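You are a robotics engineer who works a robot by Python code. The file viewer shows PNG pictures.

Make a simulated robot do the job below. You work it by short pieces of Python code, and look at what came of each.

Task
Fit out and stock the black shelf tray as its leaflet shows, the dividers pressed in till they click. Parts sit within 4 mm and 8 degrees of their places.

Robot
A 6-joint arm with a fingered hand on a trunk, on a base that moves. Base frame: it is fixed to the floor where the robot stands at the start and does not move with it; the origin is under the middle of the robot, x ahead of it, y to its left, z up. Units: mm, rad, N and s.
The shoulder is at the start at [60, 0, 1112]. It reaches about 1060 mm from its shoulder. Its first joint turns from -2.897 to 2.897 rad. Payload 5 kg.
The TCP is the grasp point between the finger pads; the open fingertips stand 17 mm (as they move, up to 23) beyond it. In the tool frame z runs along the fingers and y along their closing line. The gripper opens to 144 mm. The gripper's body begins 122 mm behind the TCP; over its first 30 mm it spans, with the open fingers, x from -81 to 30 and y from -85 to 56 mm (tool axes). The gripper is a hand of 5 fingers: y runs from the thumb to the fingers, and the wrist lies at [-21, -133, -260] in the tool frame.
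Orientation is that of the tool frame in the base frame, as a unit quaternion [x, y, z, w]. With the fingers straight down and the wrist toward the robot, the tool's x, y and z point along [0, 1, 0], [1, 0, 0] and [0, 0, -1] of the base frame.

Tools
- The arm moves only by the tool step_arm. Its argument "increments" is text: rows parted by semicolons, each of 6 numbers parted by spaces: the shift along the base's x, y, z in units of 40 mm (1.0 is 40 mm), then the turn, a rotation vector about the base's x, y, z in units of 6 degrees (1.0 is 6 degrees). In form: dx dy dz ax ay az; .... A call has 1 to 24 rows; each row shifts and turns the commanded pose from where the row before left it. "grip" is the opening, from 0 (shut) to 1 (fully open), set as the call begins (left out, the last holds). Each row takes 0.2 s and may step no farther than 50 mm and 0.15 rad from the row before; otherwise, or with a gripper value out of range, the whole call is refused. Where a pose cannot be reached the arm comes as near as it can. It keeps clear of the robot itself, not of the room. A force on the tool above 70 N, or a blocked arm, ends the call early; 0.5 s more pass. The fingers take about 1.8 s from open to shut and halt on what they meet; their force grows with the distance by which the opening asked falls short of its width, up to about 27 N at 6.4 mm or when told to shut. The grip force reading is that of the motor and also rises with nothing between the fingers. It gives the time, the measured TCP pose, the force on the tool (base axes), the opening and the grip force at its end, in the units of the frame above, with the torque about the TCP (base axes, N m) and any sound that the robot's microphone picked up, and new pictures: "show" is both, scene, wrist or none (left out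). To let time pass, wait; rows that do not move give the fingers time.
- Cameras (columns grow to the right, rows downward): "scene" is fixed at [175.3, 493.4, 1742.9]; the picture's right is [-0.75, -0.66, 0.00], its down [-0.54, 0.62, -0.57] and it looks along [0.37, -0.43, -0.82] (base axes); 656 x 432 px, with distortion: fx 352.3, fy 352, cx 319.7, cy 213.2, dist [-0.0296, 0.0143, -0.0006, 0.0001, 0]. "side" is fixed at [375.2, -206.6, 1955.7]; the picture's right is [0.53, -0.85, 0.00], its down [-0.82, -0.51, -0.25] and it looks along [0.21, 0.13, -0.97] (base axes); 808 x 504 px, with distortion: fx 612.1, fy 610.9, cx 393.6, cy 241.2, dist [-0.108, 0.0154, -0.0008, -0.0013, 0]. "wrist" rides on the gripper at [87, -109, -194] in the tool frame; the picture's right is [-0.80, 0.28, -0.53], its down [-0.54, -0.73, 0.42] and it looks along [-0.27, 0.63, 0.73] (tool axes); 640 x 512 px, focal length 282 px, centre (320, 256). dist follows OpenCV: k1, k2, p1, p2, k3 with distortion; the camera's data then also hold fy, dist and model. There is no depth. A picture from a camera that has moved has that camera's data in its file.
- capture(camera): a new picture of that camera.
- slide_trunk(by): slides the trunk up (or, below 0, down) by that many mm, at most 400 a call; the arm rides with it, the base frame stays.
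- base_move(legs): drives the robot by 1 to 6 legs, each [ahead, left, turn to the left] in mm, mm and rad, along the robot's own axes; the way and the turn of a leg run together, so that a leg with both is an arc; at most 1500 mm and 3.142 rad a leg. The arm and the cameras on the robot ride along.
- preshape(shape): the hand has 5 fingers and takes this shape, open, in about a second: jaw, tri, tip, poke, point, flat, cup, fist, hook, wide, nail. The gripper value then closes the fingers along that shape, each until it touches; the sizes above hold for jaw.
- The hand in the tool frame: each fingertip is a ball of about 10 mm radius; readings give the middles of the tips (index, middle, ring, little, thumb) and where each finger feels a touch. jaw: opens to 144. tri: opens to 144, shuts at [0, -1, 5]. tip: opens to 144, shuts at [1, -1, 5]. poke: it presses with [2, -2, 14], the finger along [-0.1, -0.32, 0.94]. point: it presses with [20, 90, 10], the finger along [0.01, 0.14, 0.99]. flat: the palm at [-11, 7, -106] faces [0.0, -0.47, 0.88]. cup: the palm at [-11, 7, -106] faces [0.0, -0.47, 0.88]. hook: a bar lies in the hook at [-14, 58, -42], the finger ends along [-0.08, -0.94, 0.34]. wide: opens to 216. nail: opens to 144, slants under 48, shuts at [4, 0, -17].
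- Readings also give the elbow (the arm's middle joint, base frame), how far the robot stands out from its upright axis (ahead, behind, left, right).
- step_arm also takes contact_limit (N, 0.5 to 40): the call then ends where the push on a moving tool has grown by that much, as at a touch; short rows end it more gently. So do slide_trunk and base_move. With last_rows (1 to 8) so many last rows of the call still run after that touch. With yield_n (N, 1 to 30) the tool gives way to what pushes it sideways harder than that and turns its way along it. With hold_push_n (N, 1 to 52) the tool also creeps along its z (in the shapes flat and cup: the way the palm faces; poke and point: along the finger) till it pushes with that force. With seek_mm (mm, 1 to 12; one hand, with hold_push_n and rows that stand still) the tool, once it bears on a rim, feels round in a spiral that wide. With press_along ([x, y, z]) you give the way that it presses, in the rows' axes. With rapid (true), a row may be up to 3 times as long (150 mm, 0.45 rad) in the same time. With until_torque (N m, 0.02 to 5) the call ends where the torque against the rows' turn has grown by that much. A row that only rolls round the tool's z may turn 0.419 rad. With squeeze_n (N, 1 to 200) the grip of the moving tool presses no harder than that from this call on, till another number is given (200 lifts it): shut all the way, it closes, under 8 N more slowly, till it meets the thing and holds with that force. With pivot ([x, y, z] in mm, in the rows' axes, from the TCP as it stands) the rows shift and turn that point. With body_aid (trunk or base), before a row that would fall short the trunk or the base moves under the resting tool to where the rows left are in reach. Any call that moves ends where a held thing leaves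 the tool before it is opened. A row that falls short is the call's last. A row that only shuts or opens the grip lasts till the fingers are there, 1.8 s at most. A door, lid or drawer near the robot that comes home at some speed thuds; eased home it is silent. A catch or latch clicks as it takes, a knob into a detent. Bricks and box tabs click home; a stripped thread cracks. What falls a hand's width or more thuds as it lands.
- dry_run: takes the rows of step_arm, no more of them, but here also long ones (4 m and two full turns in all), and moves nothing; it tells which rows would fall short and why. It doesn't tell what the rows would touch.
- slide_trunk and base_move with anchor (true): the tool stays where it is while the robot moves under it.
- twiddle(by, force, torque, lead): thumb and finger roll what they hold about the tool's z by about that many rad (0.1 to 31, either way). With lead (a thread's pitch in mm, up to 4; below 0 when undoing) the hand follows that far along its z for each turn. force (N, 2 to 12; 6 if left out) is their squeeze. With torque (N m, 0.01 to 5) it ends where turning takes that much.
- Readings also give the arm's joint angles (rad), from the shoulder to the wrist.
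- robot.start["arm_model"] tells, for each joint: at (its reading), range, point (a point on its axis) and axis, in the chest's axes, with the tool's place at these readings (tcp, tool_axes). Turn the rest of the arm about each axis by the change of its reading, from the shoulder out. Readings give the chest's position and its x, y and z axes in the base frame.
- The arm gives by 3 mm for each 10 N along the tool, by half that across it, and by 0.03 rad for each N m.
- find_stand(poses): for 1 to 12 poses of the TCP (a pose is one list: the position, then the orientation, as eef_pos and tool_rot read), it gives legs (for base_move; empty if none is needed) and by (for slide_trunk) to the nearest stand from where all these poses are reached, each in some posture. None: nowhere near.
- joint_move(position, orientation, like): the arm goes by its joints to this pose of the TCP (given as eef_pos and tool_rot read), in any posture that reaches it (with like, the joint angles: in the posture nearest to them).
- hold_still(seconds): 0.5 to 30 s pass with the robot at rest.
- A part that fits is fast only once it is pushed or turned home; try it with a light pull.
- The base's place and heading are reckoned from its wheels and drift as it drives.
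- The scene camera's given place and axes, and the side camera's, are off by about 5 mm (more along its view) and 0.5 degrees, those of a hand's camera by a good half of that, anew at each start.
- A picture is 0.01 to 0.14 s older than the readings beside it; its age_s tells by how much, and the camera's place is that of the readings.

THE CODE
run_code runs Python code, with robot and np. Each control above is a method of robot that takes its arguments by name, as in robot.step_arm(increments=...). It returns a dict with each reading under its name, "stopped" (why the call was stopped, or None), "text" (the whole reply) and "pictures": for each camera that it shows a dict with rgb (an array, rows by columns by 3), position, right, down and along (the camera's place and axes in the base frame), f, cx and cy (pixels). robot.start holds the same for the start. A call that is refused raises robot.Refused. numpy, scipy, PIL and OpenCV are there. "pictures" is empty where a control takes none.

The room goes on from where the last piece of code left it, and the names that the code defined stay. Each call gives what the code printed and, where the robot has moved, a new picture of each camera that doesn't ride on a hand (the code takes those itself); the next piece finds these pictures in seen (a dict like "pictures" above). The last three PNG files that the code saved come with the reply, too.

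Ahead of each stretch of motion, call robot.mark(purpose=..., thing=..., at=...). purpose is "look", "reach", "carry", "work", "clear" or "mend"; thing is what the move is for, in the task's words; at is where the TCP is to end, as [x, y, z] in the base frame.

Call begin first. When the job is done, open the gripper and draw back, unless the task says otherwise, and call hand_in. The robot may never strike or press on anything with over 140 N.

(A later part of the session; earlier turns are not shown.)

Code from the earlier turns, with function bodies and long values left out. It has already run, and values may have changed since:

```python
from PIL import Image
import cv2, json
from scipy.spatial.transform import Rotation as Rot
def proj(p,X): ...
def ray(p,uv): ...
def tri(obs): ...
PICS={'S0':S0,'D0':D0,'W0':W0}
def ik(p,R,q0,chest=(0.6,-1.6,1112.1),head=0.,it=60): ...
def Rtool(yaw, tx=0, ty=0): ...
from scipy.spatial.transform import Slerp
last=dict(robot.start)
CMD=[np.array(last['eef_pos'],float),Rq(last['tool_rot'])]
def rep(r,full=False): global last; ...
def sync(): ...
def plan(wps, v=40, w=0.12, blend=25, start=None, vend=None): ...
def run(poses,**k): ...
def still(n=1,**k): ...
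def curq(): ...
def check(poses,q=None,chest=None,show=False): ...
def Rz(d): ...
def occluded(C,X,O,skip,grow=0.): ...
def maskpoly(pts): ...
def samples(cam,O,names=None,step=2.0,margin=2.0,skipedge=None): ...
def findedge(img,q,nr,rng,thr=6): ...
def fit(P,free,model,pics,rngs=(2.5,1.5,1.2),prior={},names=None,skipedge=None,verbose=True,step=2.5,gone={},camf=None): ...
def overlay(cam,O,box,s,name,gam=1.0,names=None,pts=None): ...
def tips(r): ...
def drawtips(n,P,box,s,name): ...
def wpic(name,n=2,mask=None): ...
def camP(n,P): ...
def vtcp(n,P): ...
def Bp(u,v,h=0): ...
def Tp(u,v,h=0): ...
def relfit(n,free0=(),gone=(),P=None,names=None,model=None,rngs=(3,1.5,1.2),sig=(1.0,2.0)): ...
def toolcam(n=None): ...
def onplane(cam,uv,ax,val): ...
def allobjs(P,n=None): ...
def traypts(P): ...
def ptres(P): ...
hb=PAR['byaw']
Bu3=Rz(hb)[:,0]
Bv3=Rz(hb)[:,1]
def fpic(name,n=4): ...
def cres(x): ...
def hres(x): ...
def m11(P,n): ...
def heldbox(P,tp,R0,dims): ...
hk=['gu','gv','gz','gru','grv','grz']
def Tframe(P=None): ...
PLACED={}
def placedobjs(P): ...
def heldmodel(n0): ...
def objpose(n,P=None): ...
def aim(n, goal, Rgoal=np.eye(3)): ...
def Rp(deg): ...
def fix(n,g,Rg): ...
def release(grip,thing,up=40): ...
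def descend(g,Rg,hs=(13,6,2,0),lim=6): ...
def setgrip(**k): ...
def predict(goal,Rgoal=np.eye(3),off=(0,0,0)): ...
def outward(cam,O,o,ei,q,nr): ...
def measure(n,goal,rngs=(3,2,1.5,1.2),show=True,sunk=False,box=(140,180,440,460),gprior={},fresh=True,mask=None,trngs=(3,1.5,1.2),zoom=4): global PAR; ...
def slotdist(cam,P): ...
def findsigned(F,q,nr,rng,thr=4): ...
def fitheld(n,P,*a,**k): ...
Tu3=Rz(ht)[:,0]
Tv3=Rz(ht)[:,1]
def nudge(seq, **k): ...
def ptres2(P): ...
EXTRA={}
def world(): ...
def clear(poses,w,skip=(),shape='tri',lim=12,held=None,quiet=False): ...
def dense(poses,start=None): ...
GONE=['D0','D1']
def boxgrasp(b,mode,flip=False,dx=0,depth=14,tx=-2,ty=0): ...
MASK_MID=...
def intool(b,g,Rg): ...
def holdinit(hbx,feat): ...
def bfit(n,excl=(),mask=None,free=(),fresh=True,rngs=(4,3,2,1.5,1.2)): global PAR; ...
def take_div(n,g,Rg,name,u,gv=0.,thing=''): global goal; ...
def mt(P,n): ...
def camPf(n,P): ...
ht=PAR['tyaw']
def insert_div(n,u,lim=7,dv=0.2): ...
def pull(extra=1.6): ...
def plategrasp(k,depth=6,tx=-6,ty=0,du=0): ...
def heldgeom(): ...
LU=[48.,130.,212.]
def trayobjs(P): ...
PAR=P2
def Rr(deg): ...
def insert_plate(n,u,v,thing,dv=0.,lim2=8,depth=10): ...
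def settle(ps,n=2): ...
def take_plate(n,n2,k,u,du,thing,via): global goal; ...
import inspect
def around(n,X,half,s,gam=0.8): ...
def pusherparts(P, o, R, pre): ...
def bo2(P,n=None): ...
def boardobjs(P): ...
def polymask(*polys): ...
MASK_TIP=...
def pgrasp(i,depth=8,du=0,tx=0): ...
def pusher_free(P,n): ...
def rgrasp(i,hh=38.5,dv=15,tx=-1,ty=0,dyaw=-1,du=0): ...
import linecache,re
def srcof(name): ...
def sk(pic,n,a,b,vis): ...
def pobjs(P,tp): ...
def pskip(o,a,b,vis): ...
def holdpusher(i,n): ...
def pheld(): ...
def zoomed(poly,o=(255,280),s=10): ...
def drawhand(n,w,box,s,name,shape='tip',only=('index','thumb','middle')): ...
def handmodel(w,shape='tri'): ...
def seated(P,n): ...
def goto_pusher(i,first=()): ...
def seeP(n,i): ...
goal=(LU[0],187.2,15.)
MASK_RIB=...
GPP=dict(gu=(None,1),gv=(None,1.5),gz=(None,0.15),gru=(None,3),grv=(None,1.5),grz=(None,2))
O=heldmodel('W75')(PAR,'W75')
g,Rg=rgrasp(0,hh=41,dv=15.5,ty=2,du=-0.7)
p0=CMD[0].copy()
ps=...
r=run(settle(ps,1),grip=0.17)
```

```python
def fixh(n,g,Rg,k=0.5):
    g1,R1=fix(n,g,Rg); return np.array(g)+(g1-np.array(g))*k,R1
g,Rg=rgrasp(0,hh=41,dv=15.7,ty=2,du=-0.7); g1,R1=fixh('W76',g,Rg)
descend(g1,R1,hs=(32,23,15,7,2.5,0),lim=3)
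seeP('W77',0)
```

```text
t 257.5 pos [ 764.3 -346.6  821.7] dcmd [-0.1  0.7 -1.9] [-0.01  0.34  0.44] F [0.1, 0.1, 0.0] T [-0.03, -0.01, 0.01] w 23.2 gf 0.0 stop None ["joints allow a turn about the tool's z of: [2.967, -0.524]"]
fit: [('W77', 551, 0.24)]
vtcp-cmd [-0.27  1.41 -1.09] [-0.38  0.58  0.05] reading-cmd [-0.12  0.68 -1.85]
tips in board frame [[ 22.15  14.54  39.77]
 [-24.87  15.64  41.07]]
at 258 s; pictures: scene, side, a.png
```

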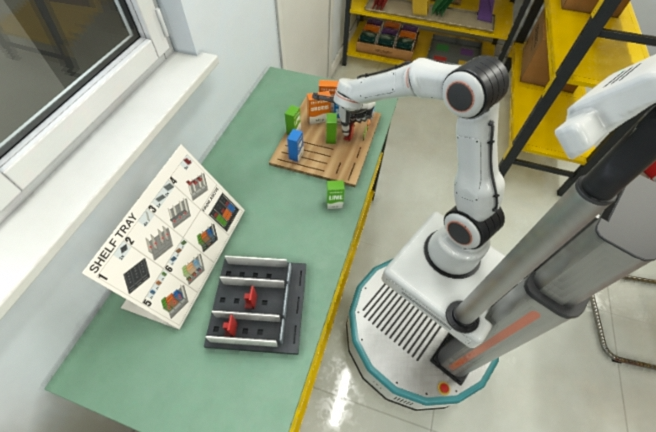

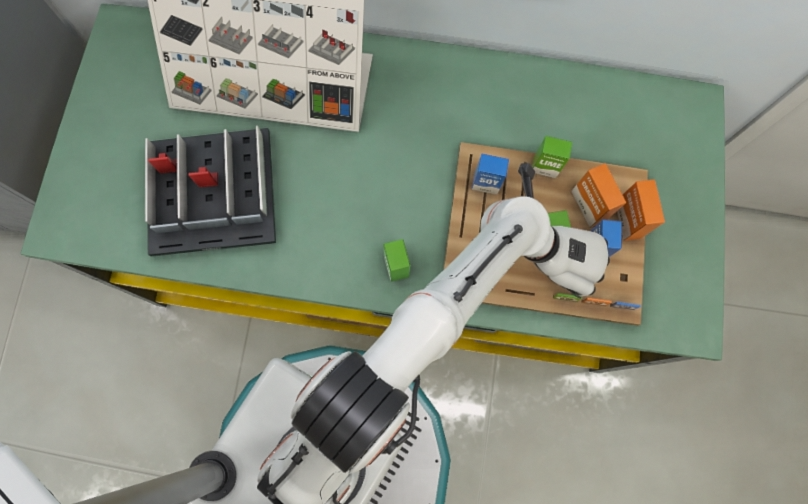

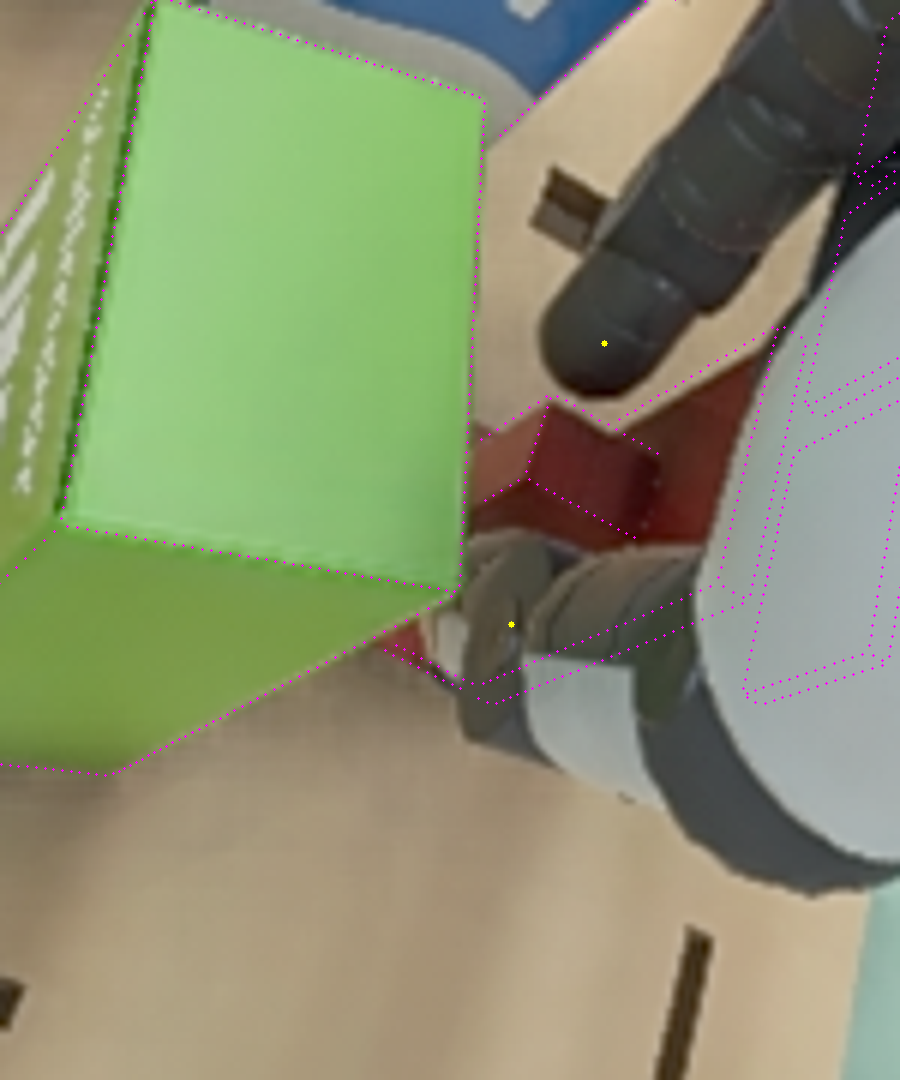

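```python
r=still(1,grip=0.0,squeeze_n=7.5); print(r['fingertips'])
assert abs(r['fingertips'][0][0]-r['fingertips'][4][0])<3.5 and r['grip_force']>5
p,R=bfit('W78',excl=['B1','O1','O2','P0','P0r','P0f'],mask=MASK_TIP)
holdpusher(0,'W78'); print([round(PAR[k],2) for k in hk])
goal=(LU[2],147.2,15.)
hp_,hR=predict(goal,off=(0,-0.8,-0.5)); print(hp_)
print('seat',end=' '); clear(predict((LU[2],147.2,0)),10,shape='tip',lim=15)
p0=CMD[0].copy(); s=(p0+[0,0,13],CMD[1])
ps=[(p0+[0,0,4],CMD[1]),s]+plan([(p0+[0,0,80]-Bv3*4,None),(Bp(130,70,165),Rtool(hb+2,-1,2)),(Bp(-130,140,170),Rtool(hb+10,-1,2)),(hp_+[0,0,85]+Tu3*25,hR),(hp_+[0,0,55],hR),(hp_+[0,0,5],hR)],v=47,blend=18,start=s)
check(ps); c=clear(dense(ps)[12:],10,shape='tip',held=pheld(),lim=20); assert c>6
robot.mark(purpose='carry',thing='pusher',at=list(hp_-[0,0,15]))
r=run(ps[:2],contact_limit=10,squeeze_n=13); print(r['fingertips'])
assert not r['stopped'] and abs(r['fingertips'][0][0]-r['fingertips'][4][0])<3.5
r=run(settle(ps[2:],1))
measure('W79',goal,mask=MASK_RIB,gprior=GPP,box=(255,280,365,380),zoom=10,rngs=(3,2,1.5,1.2))
```

```text
t 258.8 pos [ 764.2 -346.6  821.7] dcmd [-0.2  0.7 -1.9] [-0.01  0.34  0.44] F [-0.3, 0.9, 0.0] T [0.01, -0.01, -0.01] w 11.7 gf 7.3 stop None ['mean force: [0.22, -0.19, 0.23]', 'touch: [[1.3, 5.8, 4.6], -, -, -, [1.8, -8.4, 3.6]]', "joints allow a turn about the tool's z of: [2.967, -0.524]"]
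[[1.3, 12.7, 4.8], [-11.9, -5.5, -74.8], [-35.3, -10.4, -85.6], [-50.8, -11.4, -92.4], [-0.3, -16.9, 4.7]]
fit: [('W78', 524, 0.25)]
vtcp-cmd [-0.37  1.42 -1.06] [-0.36  0.59  0.07] reading-cmd [-0.22  0.68 -1.85]
[np.float64(1.0), np.float64(-3.33), np.float64(23.54), 0.0, 0.0, 0.0]
[601.97 289.35 840.13]
seat clearance {'pd2': (0.3, 'thumb0', 0), 'pd3': (0.8, 'index0', 0)}
21 rows; max err 0.0 max dq [0.11 0.1  0.12 0.04 0.08 0.11] min|q5| 0.84 end [-1.07  0.58  1.44 -1.14  1.73  1.66]
clearance {'tray': (10.5, 'held', 71), 'pd2': (10.3, 'thumb0', 71), 'pd3': (9.6, 'held', 65)}
t 259.8 pos [ 764.  -346.2  835.2] dcmd [-0.4  1.1 -1.4] [-0.01  0.34  0.44] F [-0.2, -1.0, 0.0] T [0.01, 0.0, 0.01] w 10.4 gf 12.7 stop None ['touch: [[1.8, 5.7, 6.3], -, -, -, [1.9, -8.4, 4.1]]', "joints allow a turn about the tool's z of: [2.967, -0.524]"]
[[2.0, 13.5, 5.6], [-11.8, -3.6, -83.0], [-35.3, -7.3, -93.1], [-51.6, -8.4, -99.9], [-0.3, -16.9, 4.7]]
t 264.2 pos [601.7 290.9 843. ] dcmd [-0.3  1.6 -2.1] [-0.3   0.03  0.11] F [-1.0, -0.2, 0.2] T [-0.04, 0.04, -0.02] w 10.2 gf 13.0 stop None ['touch: [[1.9, 6.2, 6.0], -, -, -, [1.6, -7.3, 3.6]]', "joints allow a turn about the tool's z of: [2.094, -1.571]"]
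fit: [('W79', 375, 0.14)]
held (134, 0.26, 0.62) grip [-0.67, -2.94, 23.52, 0.63, -0.77, 0.2] | bottom off [-1.52  1.98 19.22] rot [ 0.33 -0.93  0.19] | vtcp-cmd [ 0.29  0.57 -1.29]
at 264 s; pictures: scene, side, a.png
```

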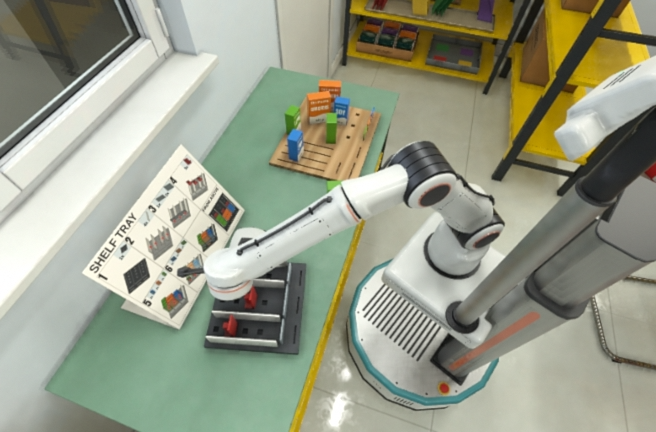

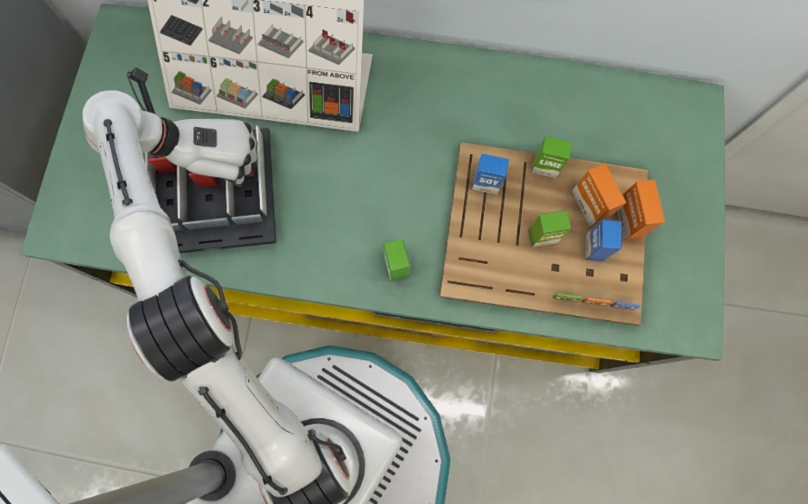

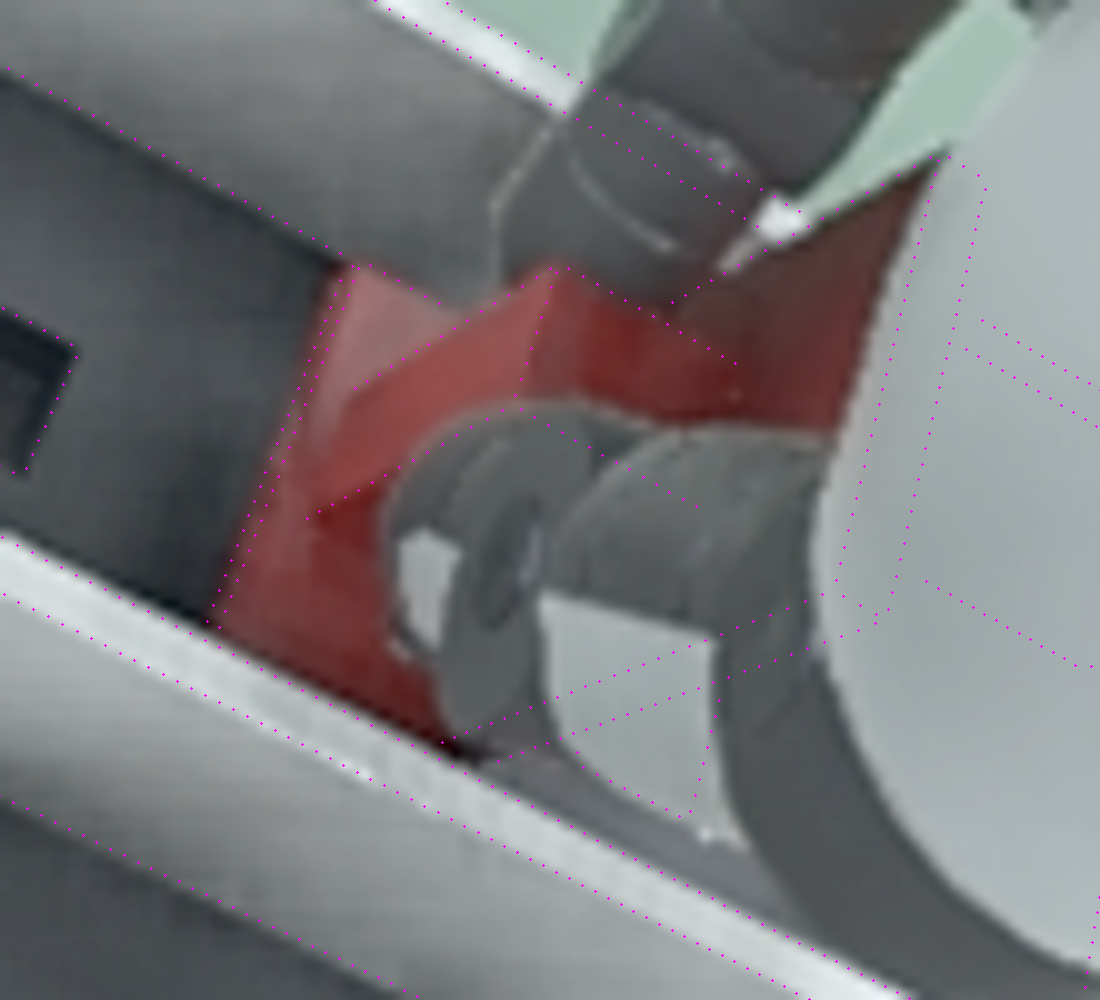

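```python
r=run([aim('W79',(LU[2]+0.5,146.4,h)) for h in (15,11.5,11,11)],contact_limit=4)
measure('W80',goal,mask=MASK_RIB,gprior=dict(GPP,gu=(None,0.3),grv=(None,0.5)),show=False,rngs=(2,1.5,1.2))
```

```text
t 265.7 pos [601.2 287.6 835.4] dcmd [-0.5  2.  -1.5] [0.07 0.1  0.32] F [0.4, 0.6, -0.1] T [0.02, 0.01, 0.0] w 10.2 gf 13.3 stop None ['touch: [[1.4, 6.5, 6.6], -, -, -, [0.7, -7.9, 3.5]]', "joints allow a turn about the tool's z of: [2.094, -1.396]"]
fit: [('W80', 388, 0.14)]
held (137, 0.35, 0.51) grip [-0.7, -2.89, 23.51, 0.76, -0.81, 0.07] | bottom off [ 0.1  -2.11 10.53] rot [0.3  0.3  0.09] | vtcp-cmd [-1.11 -0.31 -1.75]
at 266 s; pictures: scene, side
```

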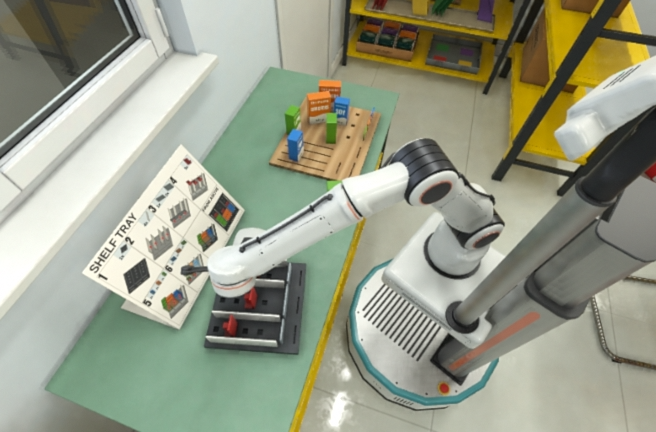

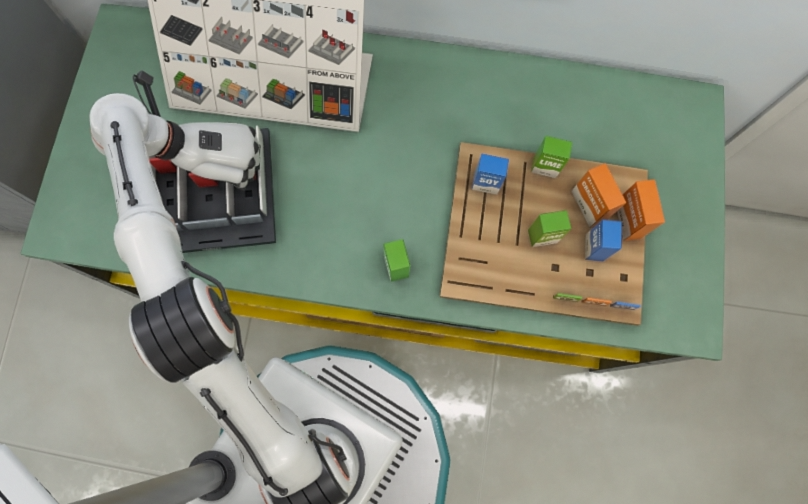

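```python
robot.mark(purpose='work',thing='pusher',at=list(aim('W80',(LU[2],147.2,0))[0]))
r=run([aim('W80',(LU[2]+0.5,146.5,h)) for h in (10.2,9.6,8.7,7.5,6,4,2,0,-2,-3.5)],contact_limit=6)
measure('W81',goal,mask=MASK_RIB,gprior=dict(GPP,gu=(None,0.3),grv=(None,0.5)),box=(255,280,365,380),zoom=10,rngs=(2,1.5,1.2))
```

```text
t 268.1 pos [601.8 287.6 823.2] dcmd [-1.3  1.1  0.3] [-0.27  0.17  0.25] F [0.6, -0.9, 3.7] T [-0.02, -0.03, -0.02] w 10.9 gf 12.8 stop None ['touch: [[2.3, 5.4, 6.1], -, -, -, [1.8, -8.1, 3.6]]', "joints allow a turn about the tool's z of: [2.094, -1.571]"]
fit: [('W81', 419, 0.11)]
held (93, 0.23, 0.7) grip [-0.59, -2.61, 23.53, 0.48, -0.94, -3.36] | bottom off [ 1.3  -0.72 -1.91] rot [-0.51 -0.41 -3.37] | vtcp-cmd [-0.73 -0.41 -0.19]
at 268 s; pictures: scene, side, a.png
```

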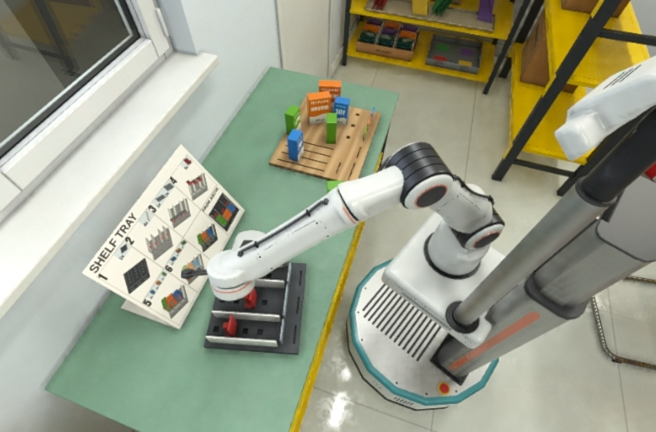

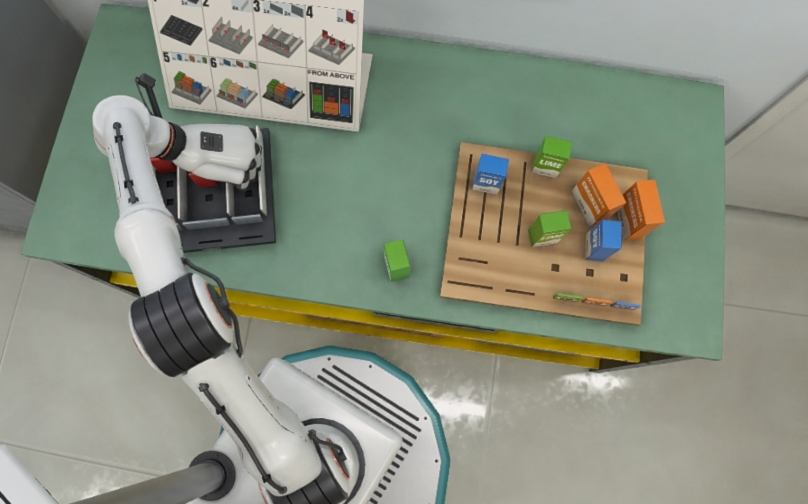

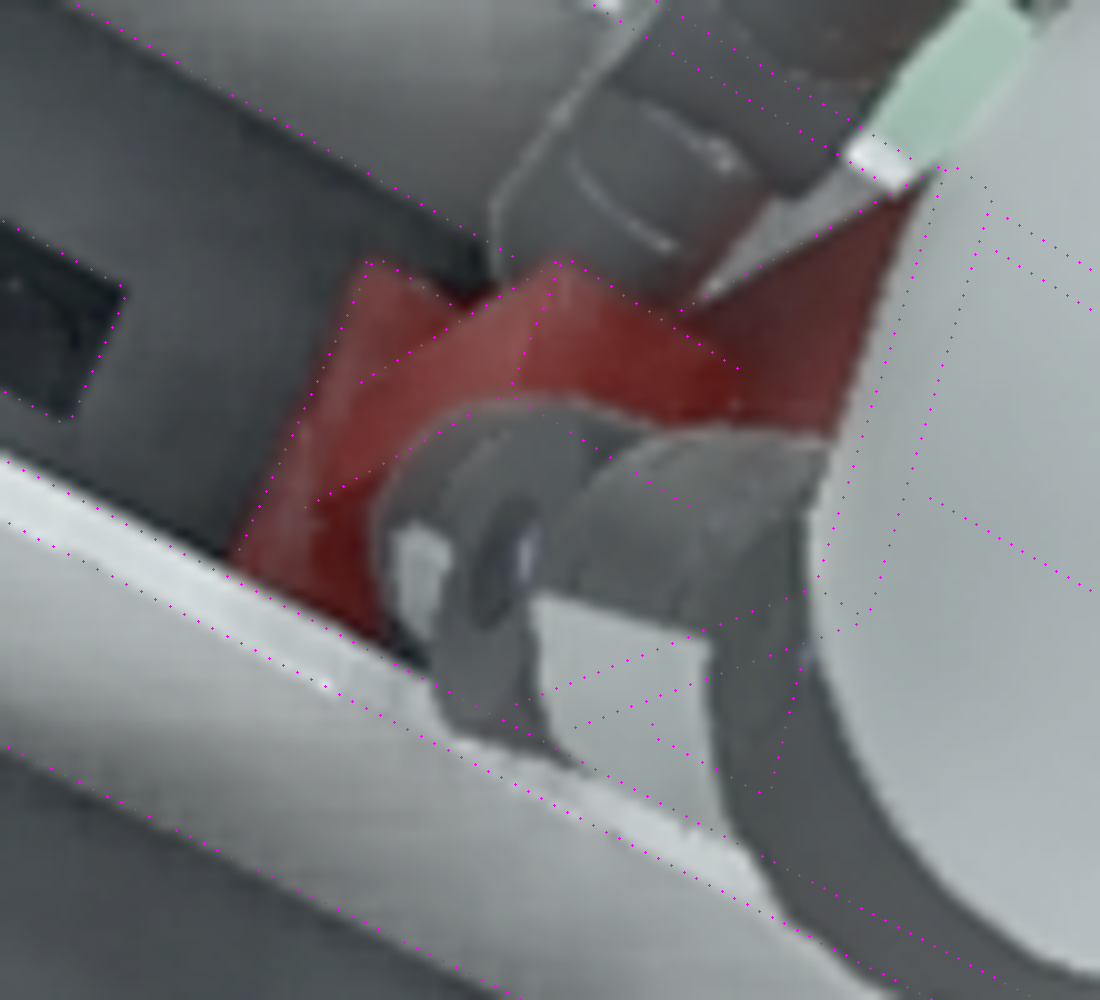

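```python
PLACED['pp2']=(LU[2],147.2-12,40,4.5,69.4); PLACED['pr2']=(LU[2],147.2,14,20,45)
robot.mark(purpose='clear',thing='pusher',at=list(CMD[0]+[0,0,100]))
p0=CMD[0].copy()
r=run([(p0+[0,0,2.5],CMD[1]),(p0+[0,0,6]+Tv3*0.5,CMD[1]),(p0+[0,0,14]+Tv3*1.5,CMD[1])],grip=0.125,contact_limit=6)
wpic('W82',2,MASK_RIB)
print(EXTRA['leaflet']); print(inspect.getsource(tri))
Image.fromarray(PICS['W82']['rgb']).resize((1280,1024),Image.BICUBIC).save('a.png')
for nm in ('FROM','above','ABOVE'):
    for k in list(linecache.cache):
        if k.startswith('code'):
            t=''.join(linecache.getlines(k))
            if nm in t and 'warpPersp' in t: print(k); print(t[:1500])
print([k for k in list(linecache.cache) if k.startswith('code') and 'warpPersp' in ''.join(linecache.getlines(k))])
```

```text
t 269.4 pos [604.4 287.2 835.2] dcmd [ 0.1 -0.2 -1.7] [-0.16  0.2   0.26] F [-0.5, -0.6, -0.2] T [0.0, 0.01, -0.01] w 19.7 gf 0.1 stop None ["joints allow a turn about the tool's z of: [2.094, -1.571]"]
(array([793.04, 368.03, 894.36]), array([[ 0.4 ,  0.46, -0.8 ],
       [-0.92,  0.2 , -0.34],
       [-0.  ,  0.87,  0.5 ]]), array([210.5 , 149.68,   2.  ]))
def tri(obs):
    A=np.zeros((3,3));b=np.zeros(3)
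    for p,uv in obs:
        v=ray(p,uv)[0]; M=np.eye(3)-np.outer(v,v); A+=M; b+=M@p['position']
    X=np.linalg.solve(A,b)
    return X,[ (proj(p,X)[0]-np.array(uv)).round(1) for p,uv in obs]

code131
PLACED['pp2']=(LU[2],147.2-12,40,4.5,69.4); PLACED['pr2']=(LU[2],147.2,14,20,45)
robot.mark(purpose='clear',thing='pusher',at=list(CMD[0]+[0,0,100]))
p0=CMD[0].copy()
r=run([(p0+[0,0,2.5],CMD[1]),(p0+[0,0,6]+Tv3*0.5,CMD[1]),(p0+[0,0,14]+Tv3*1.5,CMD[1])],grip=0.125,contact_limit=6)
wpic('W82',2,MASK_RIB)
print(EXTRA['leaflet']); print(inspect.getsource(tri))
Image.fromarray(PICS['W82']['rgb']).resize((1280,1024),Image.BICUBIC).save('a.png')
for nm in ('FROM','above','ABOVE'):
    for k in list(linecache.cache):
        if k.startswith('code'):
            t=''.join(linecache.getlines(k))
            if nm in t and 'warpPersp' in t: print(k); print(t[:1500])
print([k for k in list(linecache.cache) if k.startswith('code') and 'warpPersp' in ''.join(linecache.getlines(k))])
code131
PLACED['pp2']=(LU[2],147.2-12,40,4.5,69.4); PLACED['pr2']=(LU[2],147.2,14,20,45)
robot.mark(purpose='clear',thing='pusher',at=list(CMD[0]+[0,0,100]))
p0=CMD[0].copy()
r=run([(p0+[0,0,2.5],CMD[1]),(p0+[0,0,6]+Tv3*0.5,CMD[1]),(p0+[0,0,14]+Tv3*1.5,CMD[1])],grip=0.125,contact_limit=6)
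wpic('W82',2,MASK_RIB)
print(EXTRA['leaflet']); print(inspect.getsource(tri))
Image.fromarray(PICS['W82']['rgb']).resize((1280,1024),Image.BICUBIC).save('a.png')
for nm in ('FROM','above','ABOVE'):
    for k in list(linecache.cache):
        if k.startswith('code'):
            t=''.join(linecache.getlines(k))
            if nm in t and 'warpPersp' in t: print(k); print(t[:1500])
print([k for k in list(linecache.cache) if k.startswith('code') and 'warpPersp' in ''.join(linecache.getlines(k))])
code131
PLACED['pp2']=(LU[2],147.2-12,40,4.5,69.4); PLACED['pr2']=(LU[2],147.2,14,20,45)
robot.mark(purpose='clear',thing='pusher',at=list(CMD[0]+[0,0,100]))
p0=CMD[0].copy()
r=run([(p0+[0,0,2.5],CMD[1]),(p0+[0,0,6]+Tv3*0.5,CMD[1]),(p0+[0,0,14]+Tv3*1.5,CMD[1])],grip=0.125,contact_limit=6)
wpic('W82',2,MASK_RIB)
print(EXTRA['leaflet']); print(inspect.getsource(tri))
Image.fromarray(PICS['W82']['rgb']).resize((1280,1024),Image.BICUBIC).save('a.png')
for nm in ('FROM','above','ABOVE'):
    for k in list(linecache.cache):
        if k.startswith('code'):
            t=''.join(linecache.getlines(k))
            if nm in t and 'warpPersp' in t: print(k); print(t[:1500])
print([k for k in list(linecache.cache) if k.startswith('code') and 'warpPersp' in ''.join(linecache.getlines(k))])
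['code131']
at 269 s; pictures: scene, side, a.png
```

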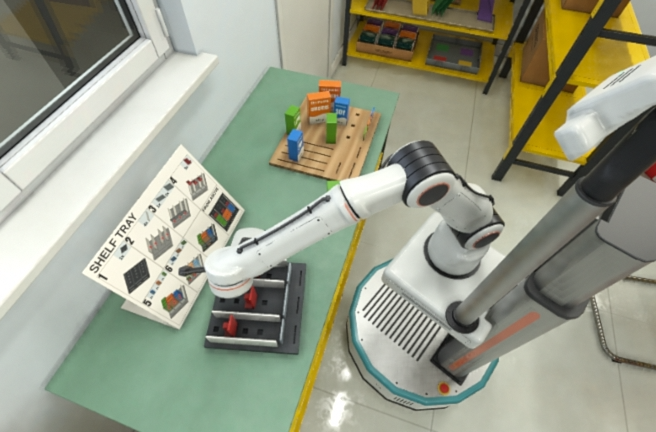

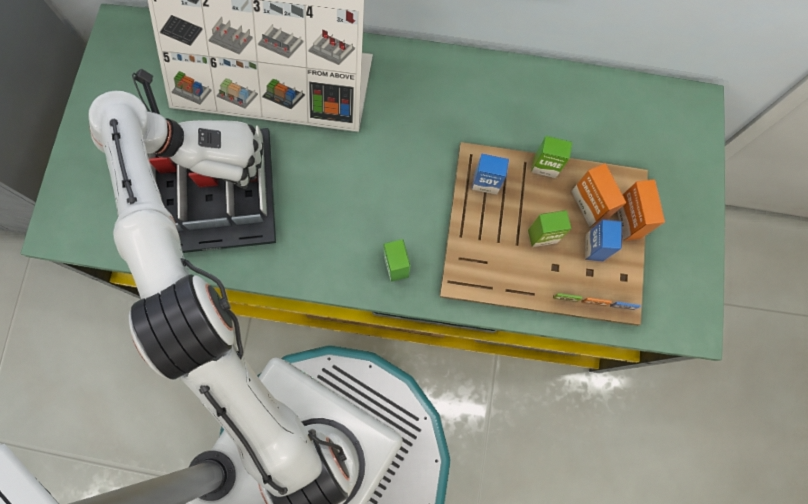

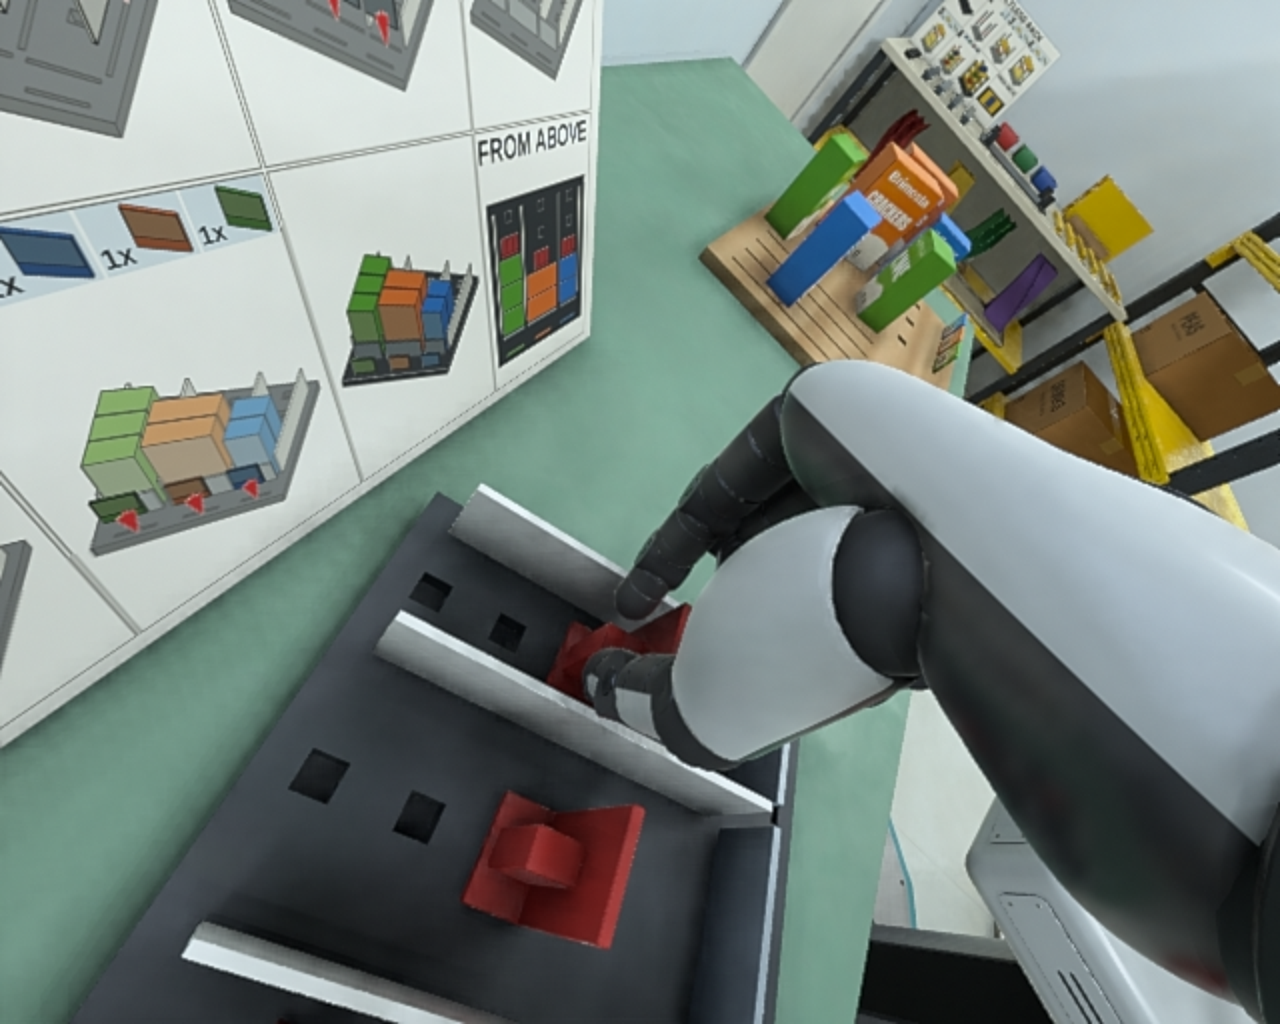

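```python
c,Rl,hl=EXTRA['leaflet']; nrm=Rl[:,2]; cam=camP('W82',PAR)
uv=np.array([[486,206],[583,175],[579,318],[502,366]])/2-0.25
d=ray(cam,uv); t=((c-cam['position'])@nrm)/(d@nrm); X=cam['position']+d*t[:,None]; print(X,np.linalg.norm(X-np.roll(X,1,0),axis=1),PAR['tH'])
best=[]
for n in PICS:
    if n[0]!='W': continue
    cm=camP(n,PAR)
    if ((X-cm['position'])@cm['along']).min()<30: continue
    q=proj(cm,X)
    if q.min()<2 or q[:,0].max()>637 or q[:,1].max()>509: continue
    best.append((round(cv2.contourArea(q.astype(np.float32))),round(np.linalg.norm(q[0]-q[3])),n,np.round(q.mean(0)).tolist()))
print(sorted(best)[::-1][:10])
tH=PAR['tH']; S=4; outs=[]
for _,_,n,_ in sorted(best)[::-1][:2]:
    cm=camP(n,PAR); q=proj(cm,X).astype(np.float32)
    dst=np.array([[15,15],[275,15],[275,15+tH],[15,15+tH]],np.float32)*S
    Hm=cv2.getPerspectiveTransform(q,dst); img=(255*(cm['rgb']/255.)**0.7).astype(np.uint8)
    outs.append(cv2.warpPerspective(img,Hm,(290*S,int((tH+30)*S)),flags=cv2.INTER_CUBIC))
Image.fromarray(outs[0]).save('a.png'); Image.fromarray(outs[1]).save('b.png')
```

```text
[[816.47 262.91 859.25]
 [851.66 180.53 858.56]
 [810.93 163.81 782.09]
 [777.41 243.46 783.56]] [87.37 89.58 88.25 86.42] 250.0
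[(3613, 86, 'W81', [271.0, 122.0]), (3506, 82, 'W80', [266.0, 129.0]), (3465, 61, 'W53', [460.0, 253.0]), (3354, 80, 'W82', [268.0, 133.0]), (3239, 60, 'W52', [450.0, 256.0]), (3166, 77, 'W79', [265.0, 139.0]), (3154, 59, 'W51', [447.0, 255.0]), (3148, 88, 'W34', [280.0, 144.0]), (3141, 58, 'W47', [492.0, 281.0]), (3086, 87, 'W33', [280.0, 144.0])]
at 269 s; pictures: a.png, b.png
```

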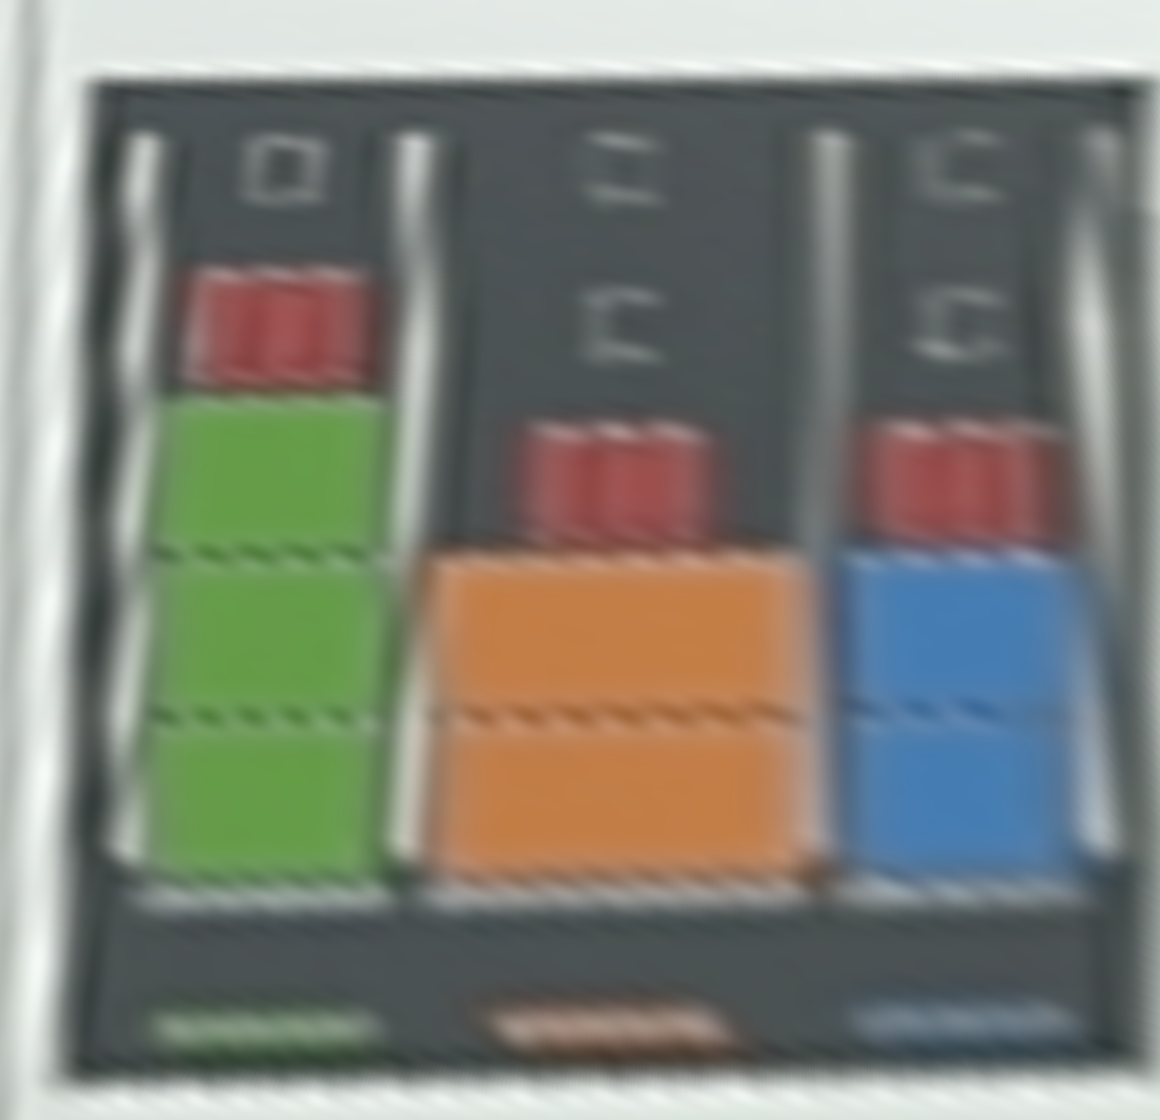

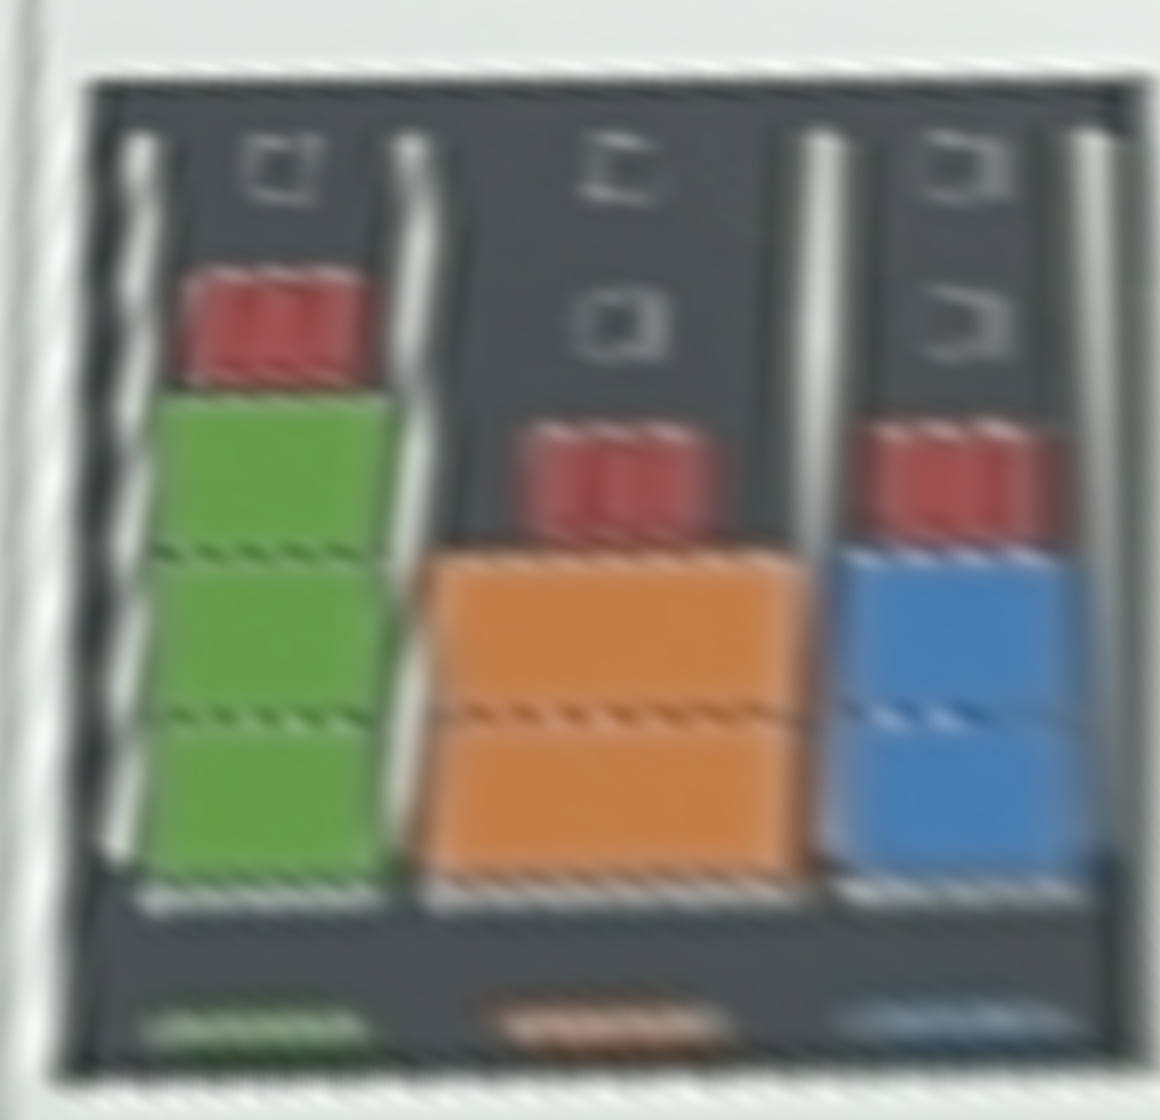

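```python
BV=[68.7,108.7,148.7]
W0=world(); print({k:(np.round(((v[0]-Bp(0,0,0))@Rz(hb))[:2]),round(np.degrees(np.arctan2(v[1][1,0],v[1][0,0])),1),2*v[2]) for k,v in W0.items() if k[0] in 'GBO'})
def solveq(g,Rg,q=None,dz=0):
    q=curq() if q is None else q; ch=np.array(last['chest position'])+[0,0,dz]
    for s in np.linspace(0,1,12)[1:]:
        p=CMD[0]+(g-CMD[0])*s; R=Slerp([0,1],Rot.from_matrix([CMD[1],Rg]))(s).as_matrix(); q,e=ik(p,R,q,ch,last['robot x, y, heading'][2])
    return q,round(e,1)
gone=[]
for b,mode,flip,w in (('B2','d',False,52),('B1','w',False,67),('G2','d',False,52),('G3','w',False,67),('G1','w',False,67),('O2','d',False,53),('O1','w',False,98),('O1','d',False,53),('O2','w',False,98)):
    for fl in (False,True):
        g,Rg,a=boxgrasp(b,mode,fl); a=(a+180)%360-180
        if not -135<a<75: continue
        print(b,mode,fl,round(a),solveq(g,Rg),solveq(g+[0,0,60],Rg)[1],end=' '); clear([(g+[0,0,h],Rg) for h in range(0,50,5)],w,skip=[x for x in gone if x[0]!='O'],lim=20)
    gone.append(b)
```

```text
{'G1': (array([180., 301.]), np.float64(-72.6), array([ 52.97,  36.4 , 104.9 ])), 'G3': (array([188., 151.]), np.float64(-50.1), array([ 52.97,  36.4 , 104.9 ])), 'B1': (array([ 62., 242.]), np.float64(-70.1), array([ 52.97,  36.4 , 104.9 ])), 'B2': (array([296., 143.]), np.float64(25.5), array([ 52.97,  36.4 , 104.9 ])), 'O1': (array([278., 230.]), np.float64(53.5), array([ 84.55,  37.63, 119.  ])), 'O2': (array([362., 213.]), np.float64(37.9), array([ 84.55,  37.63, 119.  ])), 'G2': (array([-95.,  45.]), np.float64(45.0), array([ 52.97,  36.4 , 104.9 ]))}
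B2 d True -65 (array([ 0.22,  0.44,  1.59, -1.  ,  0.94,  1.11]), np.float64(0.0)) 0.0 clearance {'B2': (6.7, 'thumb0', 0), 'O2': (4.2, 'index1', 0)}
B1 w False -70 (array([-0.23,  0.48,  1.53, -1.14,  1.37,  1.39]), np.float64(0.0)) 0.0 clearance {'B1': (5.9, 'thumb0', 0)}
G2 d True -45 (array([-0.52, -0.19,  2.4 , -1.15,  1.09,  1.55]), np.float64(0.0)) 0.0 clearance {'G2': (6.7, 'thumb0', 0)}
G3 w False -50 (array([ 0.09,  0.25,  1.86, -0.99,  0.78,  1.12]), np.float64(0.0)) 0.0 clearance {'G3': (5.9, 'thumb0', 0)}
G1 w False -73 (array([-0.08,  0.76,  1.08, -1.13,  1.44,  1.16]), np.float64(0.0)) 0.0 clearance {'G1': (5.9, 'thumb0', 0), 'O1': (9.0, 'middle1', 0)}
O2 d True -52 (array([ 0.28,  0.66,  1.22, -0.8 ,  0.89,  0.7 ]), np.float64(0.0)) 0.0 clearance {'O1': (-3.5, 'thumb0', 0), 'O2': (6.6, 'thumb0', 2)}
O1 w False 54 (array([ 0.46,  0.94,  0.75,  0.19,  1.64, -2.  ]), np.float64(0.0)) 0.0 clearance {'O1': (2.6, 'thumb0', 0)}
O1 w True -126 (array([ 0.09,  1.34,  0.03, -1.69,  2.67,  0.85]), np.float64(40.9)) 102.7 clearance {'O1': (2.6, 'thumb0', 0), 'O2': (19.0, 'index0', 0)}
O1 d True -36 (array([ 0.21,  0.5 ,  1.46, -0.65,  0.69,  0.56]), np.float64(0.0)) 0.0 clearance {'O1': (6.6, 'thumb0', 2), 'O2': (-8.7, 'middle0', 0)}
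O2 w False 38 (array([ 0.55,  1.05,  0.56,  0.19,  1.58, -1.77]), np.float64(0.0)) 3.6 clearance {'O2': (2.6, 'thumb0', 0)}
at 269 s; pictures: none, as the robot has not moved
```

```python
for dx in (0,-4):
  for tx in (-2,-5):
    g,Rg,a=boxgrasp('B2','d',True,dx=dx,depth=13,tx=tx); print(dx,tx,end=' '); clear([(g+[0,0,h],Rg) for h in range(0,50,5)],49,lim=20)
g,Rg,a=boxgrasp('B2','d',True,dx=-3,depth=13,tx=-4)
p0=CMD[0].copy()
ps1=plan([(p0+[0,0,50]+Tv3*2,None),(Tp(250,165,140),Rtool(ht-2,-2,1))],v=44,blend=15)
q=check(ps1); clear(dense(ps1),20,shape='tip',lim=10); clear(ps1[-1],144,lim=40)
CMD0=[CMD[0].copy(),CMD[1].copy()]
ps2=plan([(Bp(-80,160,170),Rtool(-60,-3,0)),(g+[0,0,75]-Bu3*50,Rg),(g+[0,0,60],Rg),(g+[0,0,36],Rg)],v=47,blend=20,start=ps1[-1])
check(ps2,q); clear(dense(ps2)[4:],70,lim=30)
```

```text
0 -2 clearance {'B2': (5.2, 'thumb0', 0), 'O2': (5.1, 'index1', 0)}
0 -5 clearance {'B2': (5.1, 'thumb0', 0), 'O2': (6.8, 'index1', 0)}
-4 -2 clearance {'B2': (5.2, 'thumb0', 0), 'O2': (7.6, 'index1', 0)}
-4 -5 clearance {'B2': (5.1, 'thumb0', 0), 'O2': (9.1, 'index1', 0)}
4 rows; max err 0.0 max dq [0.03 0.03 0.04 0.04 0.07 0.08] min|q5| 1.71 end [-1.    0.53  1.34 -1.23  1.88  1.46]
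clearance {'pd2': (6.3, 'thumb0', 0), 'pd3': (6.1, 'index0', 0), 'pp2': (3.4, 'thumb0', 0), 'pr2': (7.0, 'thumb0', 0)}
clearance {}
17 rows; max err 0.0 max dq [0.1  0.08 0.11 0.03 0.07 0.05] min|q5| 0.98 end [ 0.21  0.39  1.58 -1.03  0.98  1.08]
clearance {'G3': (27.2, 'thumb0', 63), 'B2': (22.7, 'thumb0', 63), 'O2': (12.1, 'index0', 63)}
at 269 s; pictures: none, as the robot has not moved
```

```python
run(ps1)
r=robot.preshape(shape='tri'); rep(r)
g,Rg,a=boxgrasp('B2','d',True,dx=-3,depth=13,tx=-3)
robot.mark(purpose='reach',thing='blue box',at=list(g))
ps2=plan([(Bp(-80,160,170),Rtool(-60,-3,0)),(g+[0,0,75]-Bu3*50,Rg),(g+[0,0,60],Rg),(g+[0,0,36],Rg)],v=47,blend=20)
run(settle(ps2,1),grip=0.345,squeeze_n=16)
def seeB(n,b,mask=None,free=True,box=(170,190,400,440),excl=()):
    p,R=bfit(n,excl=[b]+list(excl),mask=MASK_MID if mask is None else mask)
    global PAR
    if free:
        old=np.array([PAR[b+k] for k in 'xya'])
        PAR=fit(PAR,[b+k for k in 'xya'],lambda P,n:boardobjs(P),[n],rngs=(3,2,1.2),names=[b],gone={n:tuple(GONE)},step=2,prior={b+'x':(None,2),b+'y':(None,2),b+'a':(None,3)})
        print(b,'moved',np.array([PAR[b+k] for k in 'xya'])-old)
    T=p+np.array(last['fingertips'])@R.T; c,Rb,h=world()[b]; print('tips in box frame (w,d,z from top)',(T[[0,1,4]]-c-[0,0,h[2]])@Rb)
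    overlay(camP(n,PAR),{k:v for k,v in world().items() if k[0] in 'GBOLb'},box,4,'a.png',0.8,pts=T[[0,1,4]])
seeB('W83','B2')
```

```text
t 270.6 pos [636.9 266.4 918.6] dcmd [-0.3 -0.1 -0.2] [0.37 0.32 0.13] F [-0.3, 0.1, -0.3] T [-0.01, -0.04, 0.0] w 19.5 gf 0.1 stop None ["joints allow a turn about the tool's z of: [0.698, -1.571]"]
t 271.6 pos [636.7 266.4 918.4] dcmd [-0.5 -0.1 -0.4] [0.15 0.25 0.02] F [0.0, -0.4, -0.1] T [0.0, -0.02, -0.02] w 133.0 gf 0.0 stop None []
t 276.3 pos [ 834.6 -399.4  906.6] dcmd [-1.9 -0.6 -2.6] [-0.01  0.33  0.16] F [0.1, -0.1, -0.2] T [0.02, 0.01, 0.04] w 50.5 gf 0.0 stop None ["joints allow a turn about the tool's z of: [1.396, -0.698]"]
fit: [('W83', 797, 0.19)]
vtcp-cmd [-1.77 -0.32 -1.92] [-0.28  0.49 -0.04] reading-cmd [-1.89 -0.6  -2.64]
fit: [('W83', 145, 0.13)]
B2 moved [-0.22  0.42  0.26]
tips in box frame (w,d,z from top) [[  6.44 -35.67  21.36]
 [-17.34 -34.42  22.04]
 [ -4.1   36.06  19.06]]
at 276 s; pictures: scene, side, a.png
```

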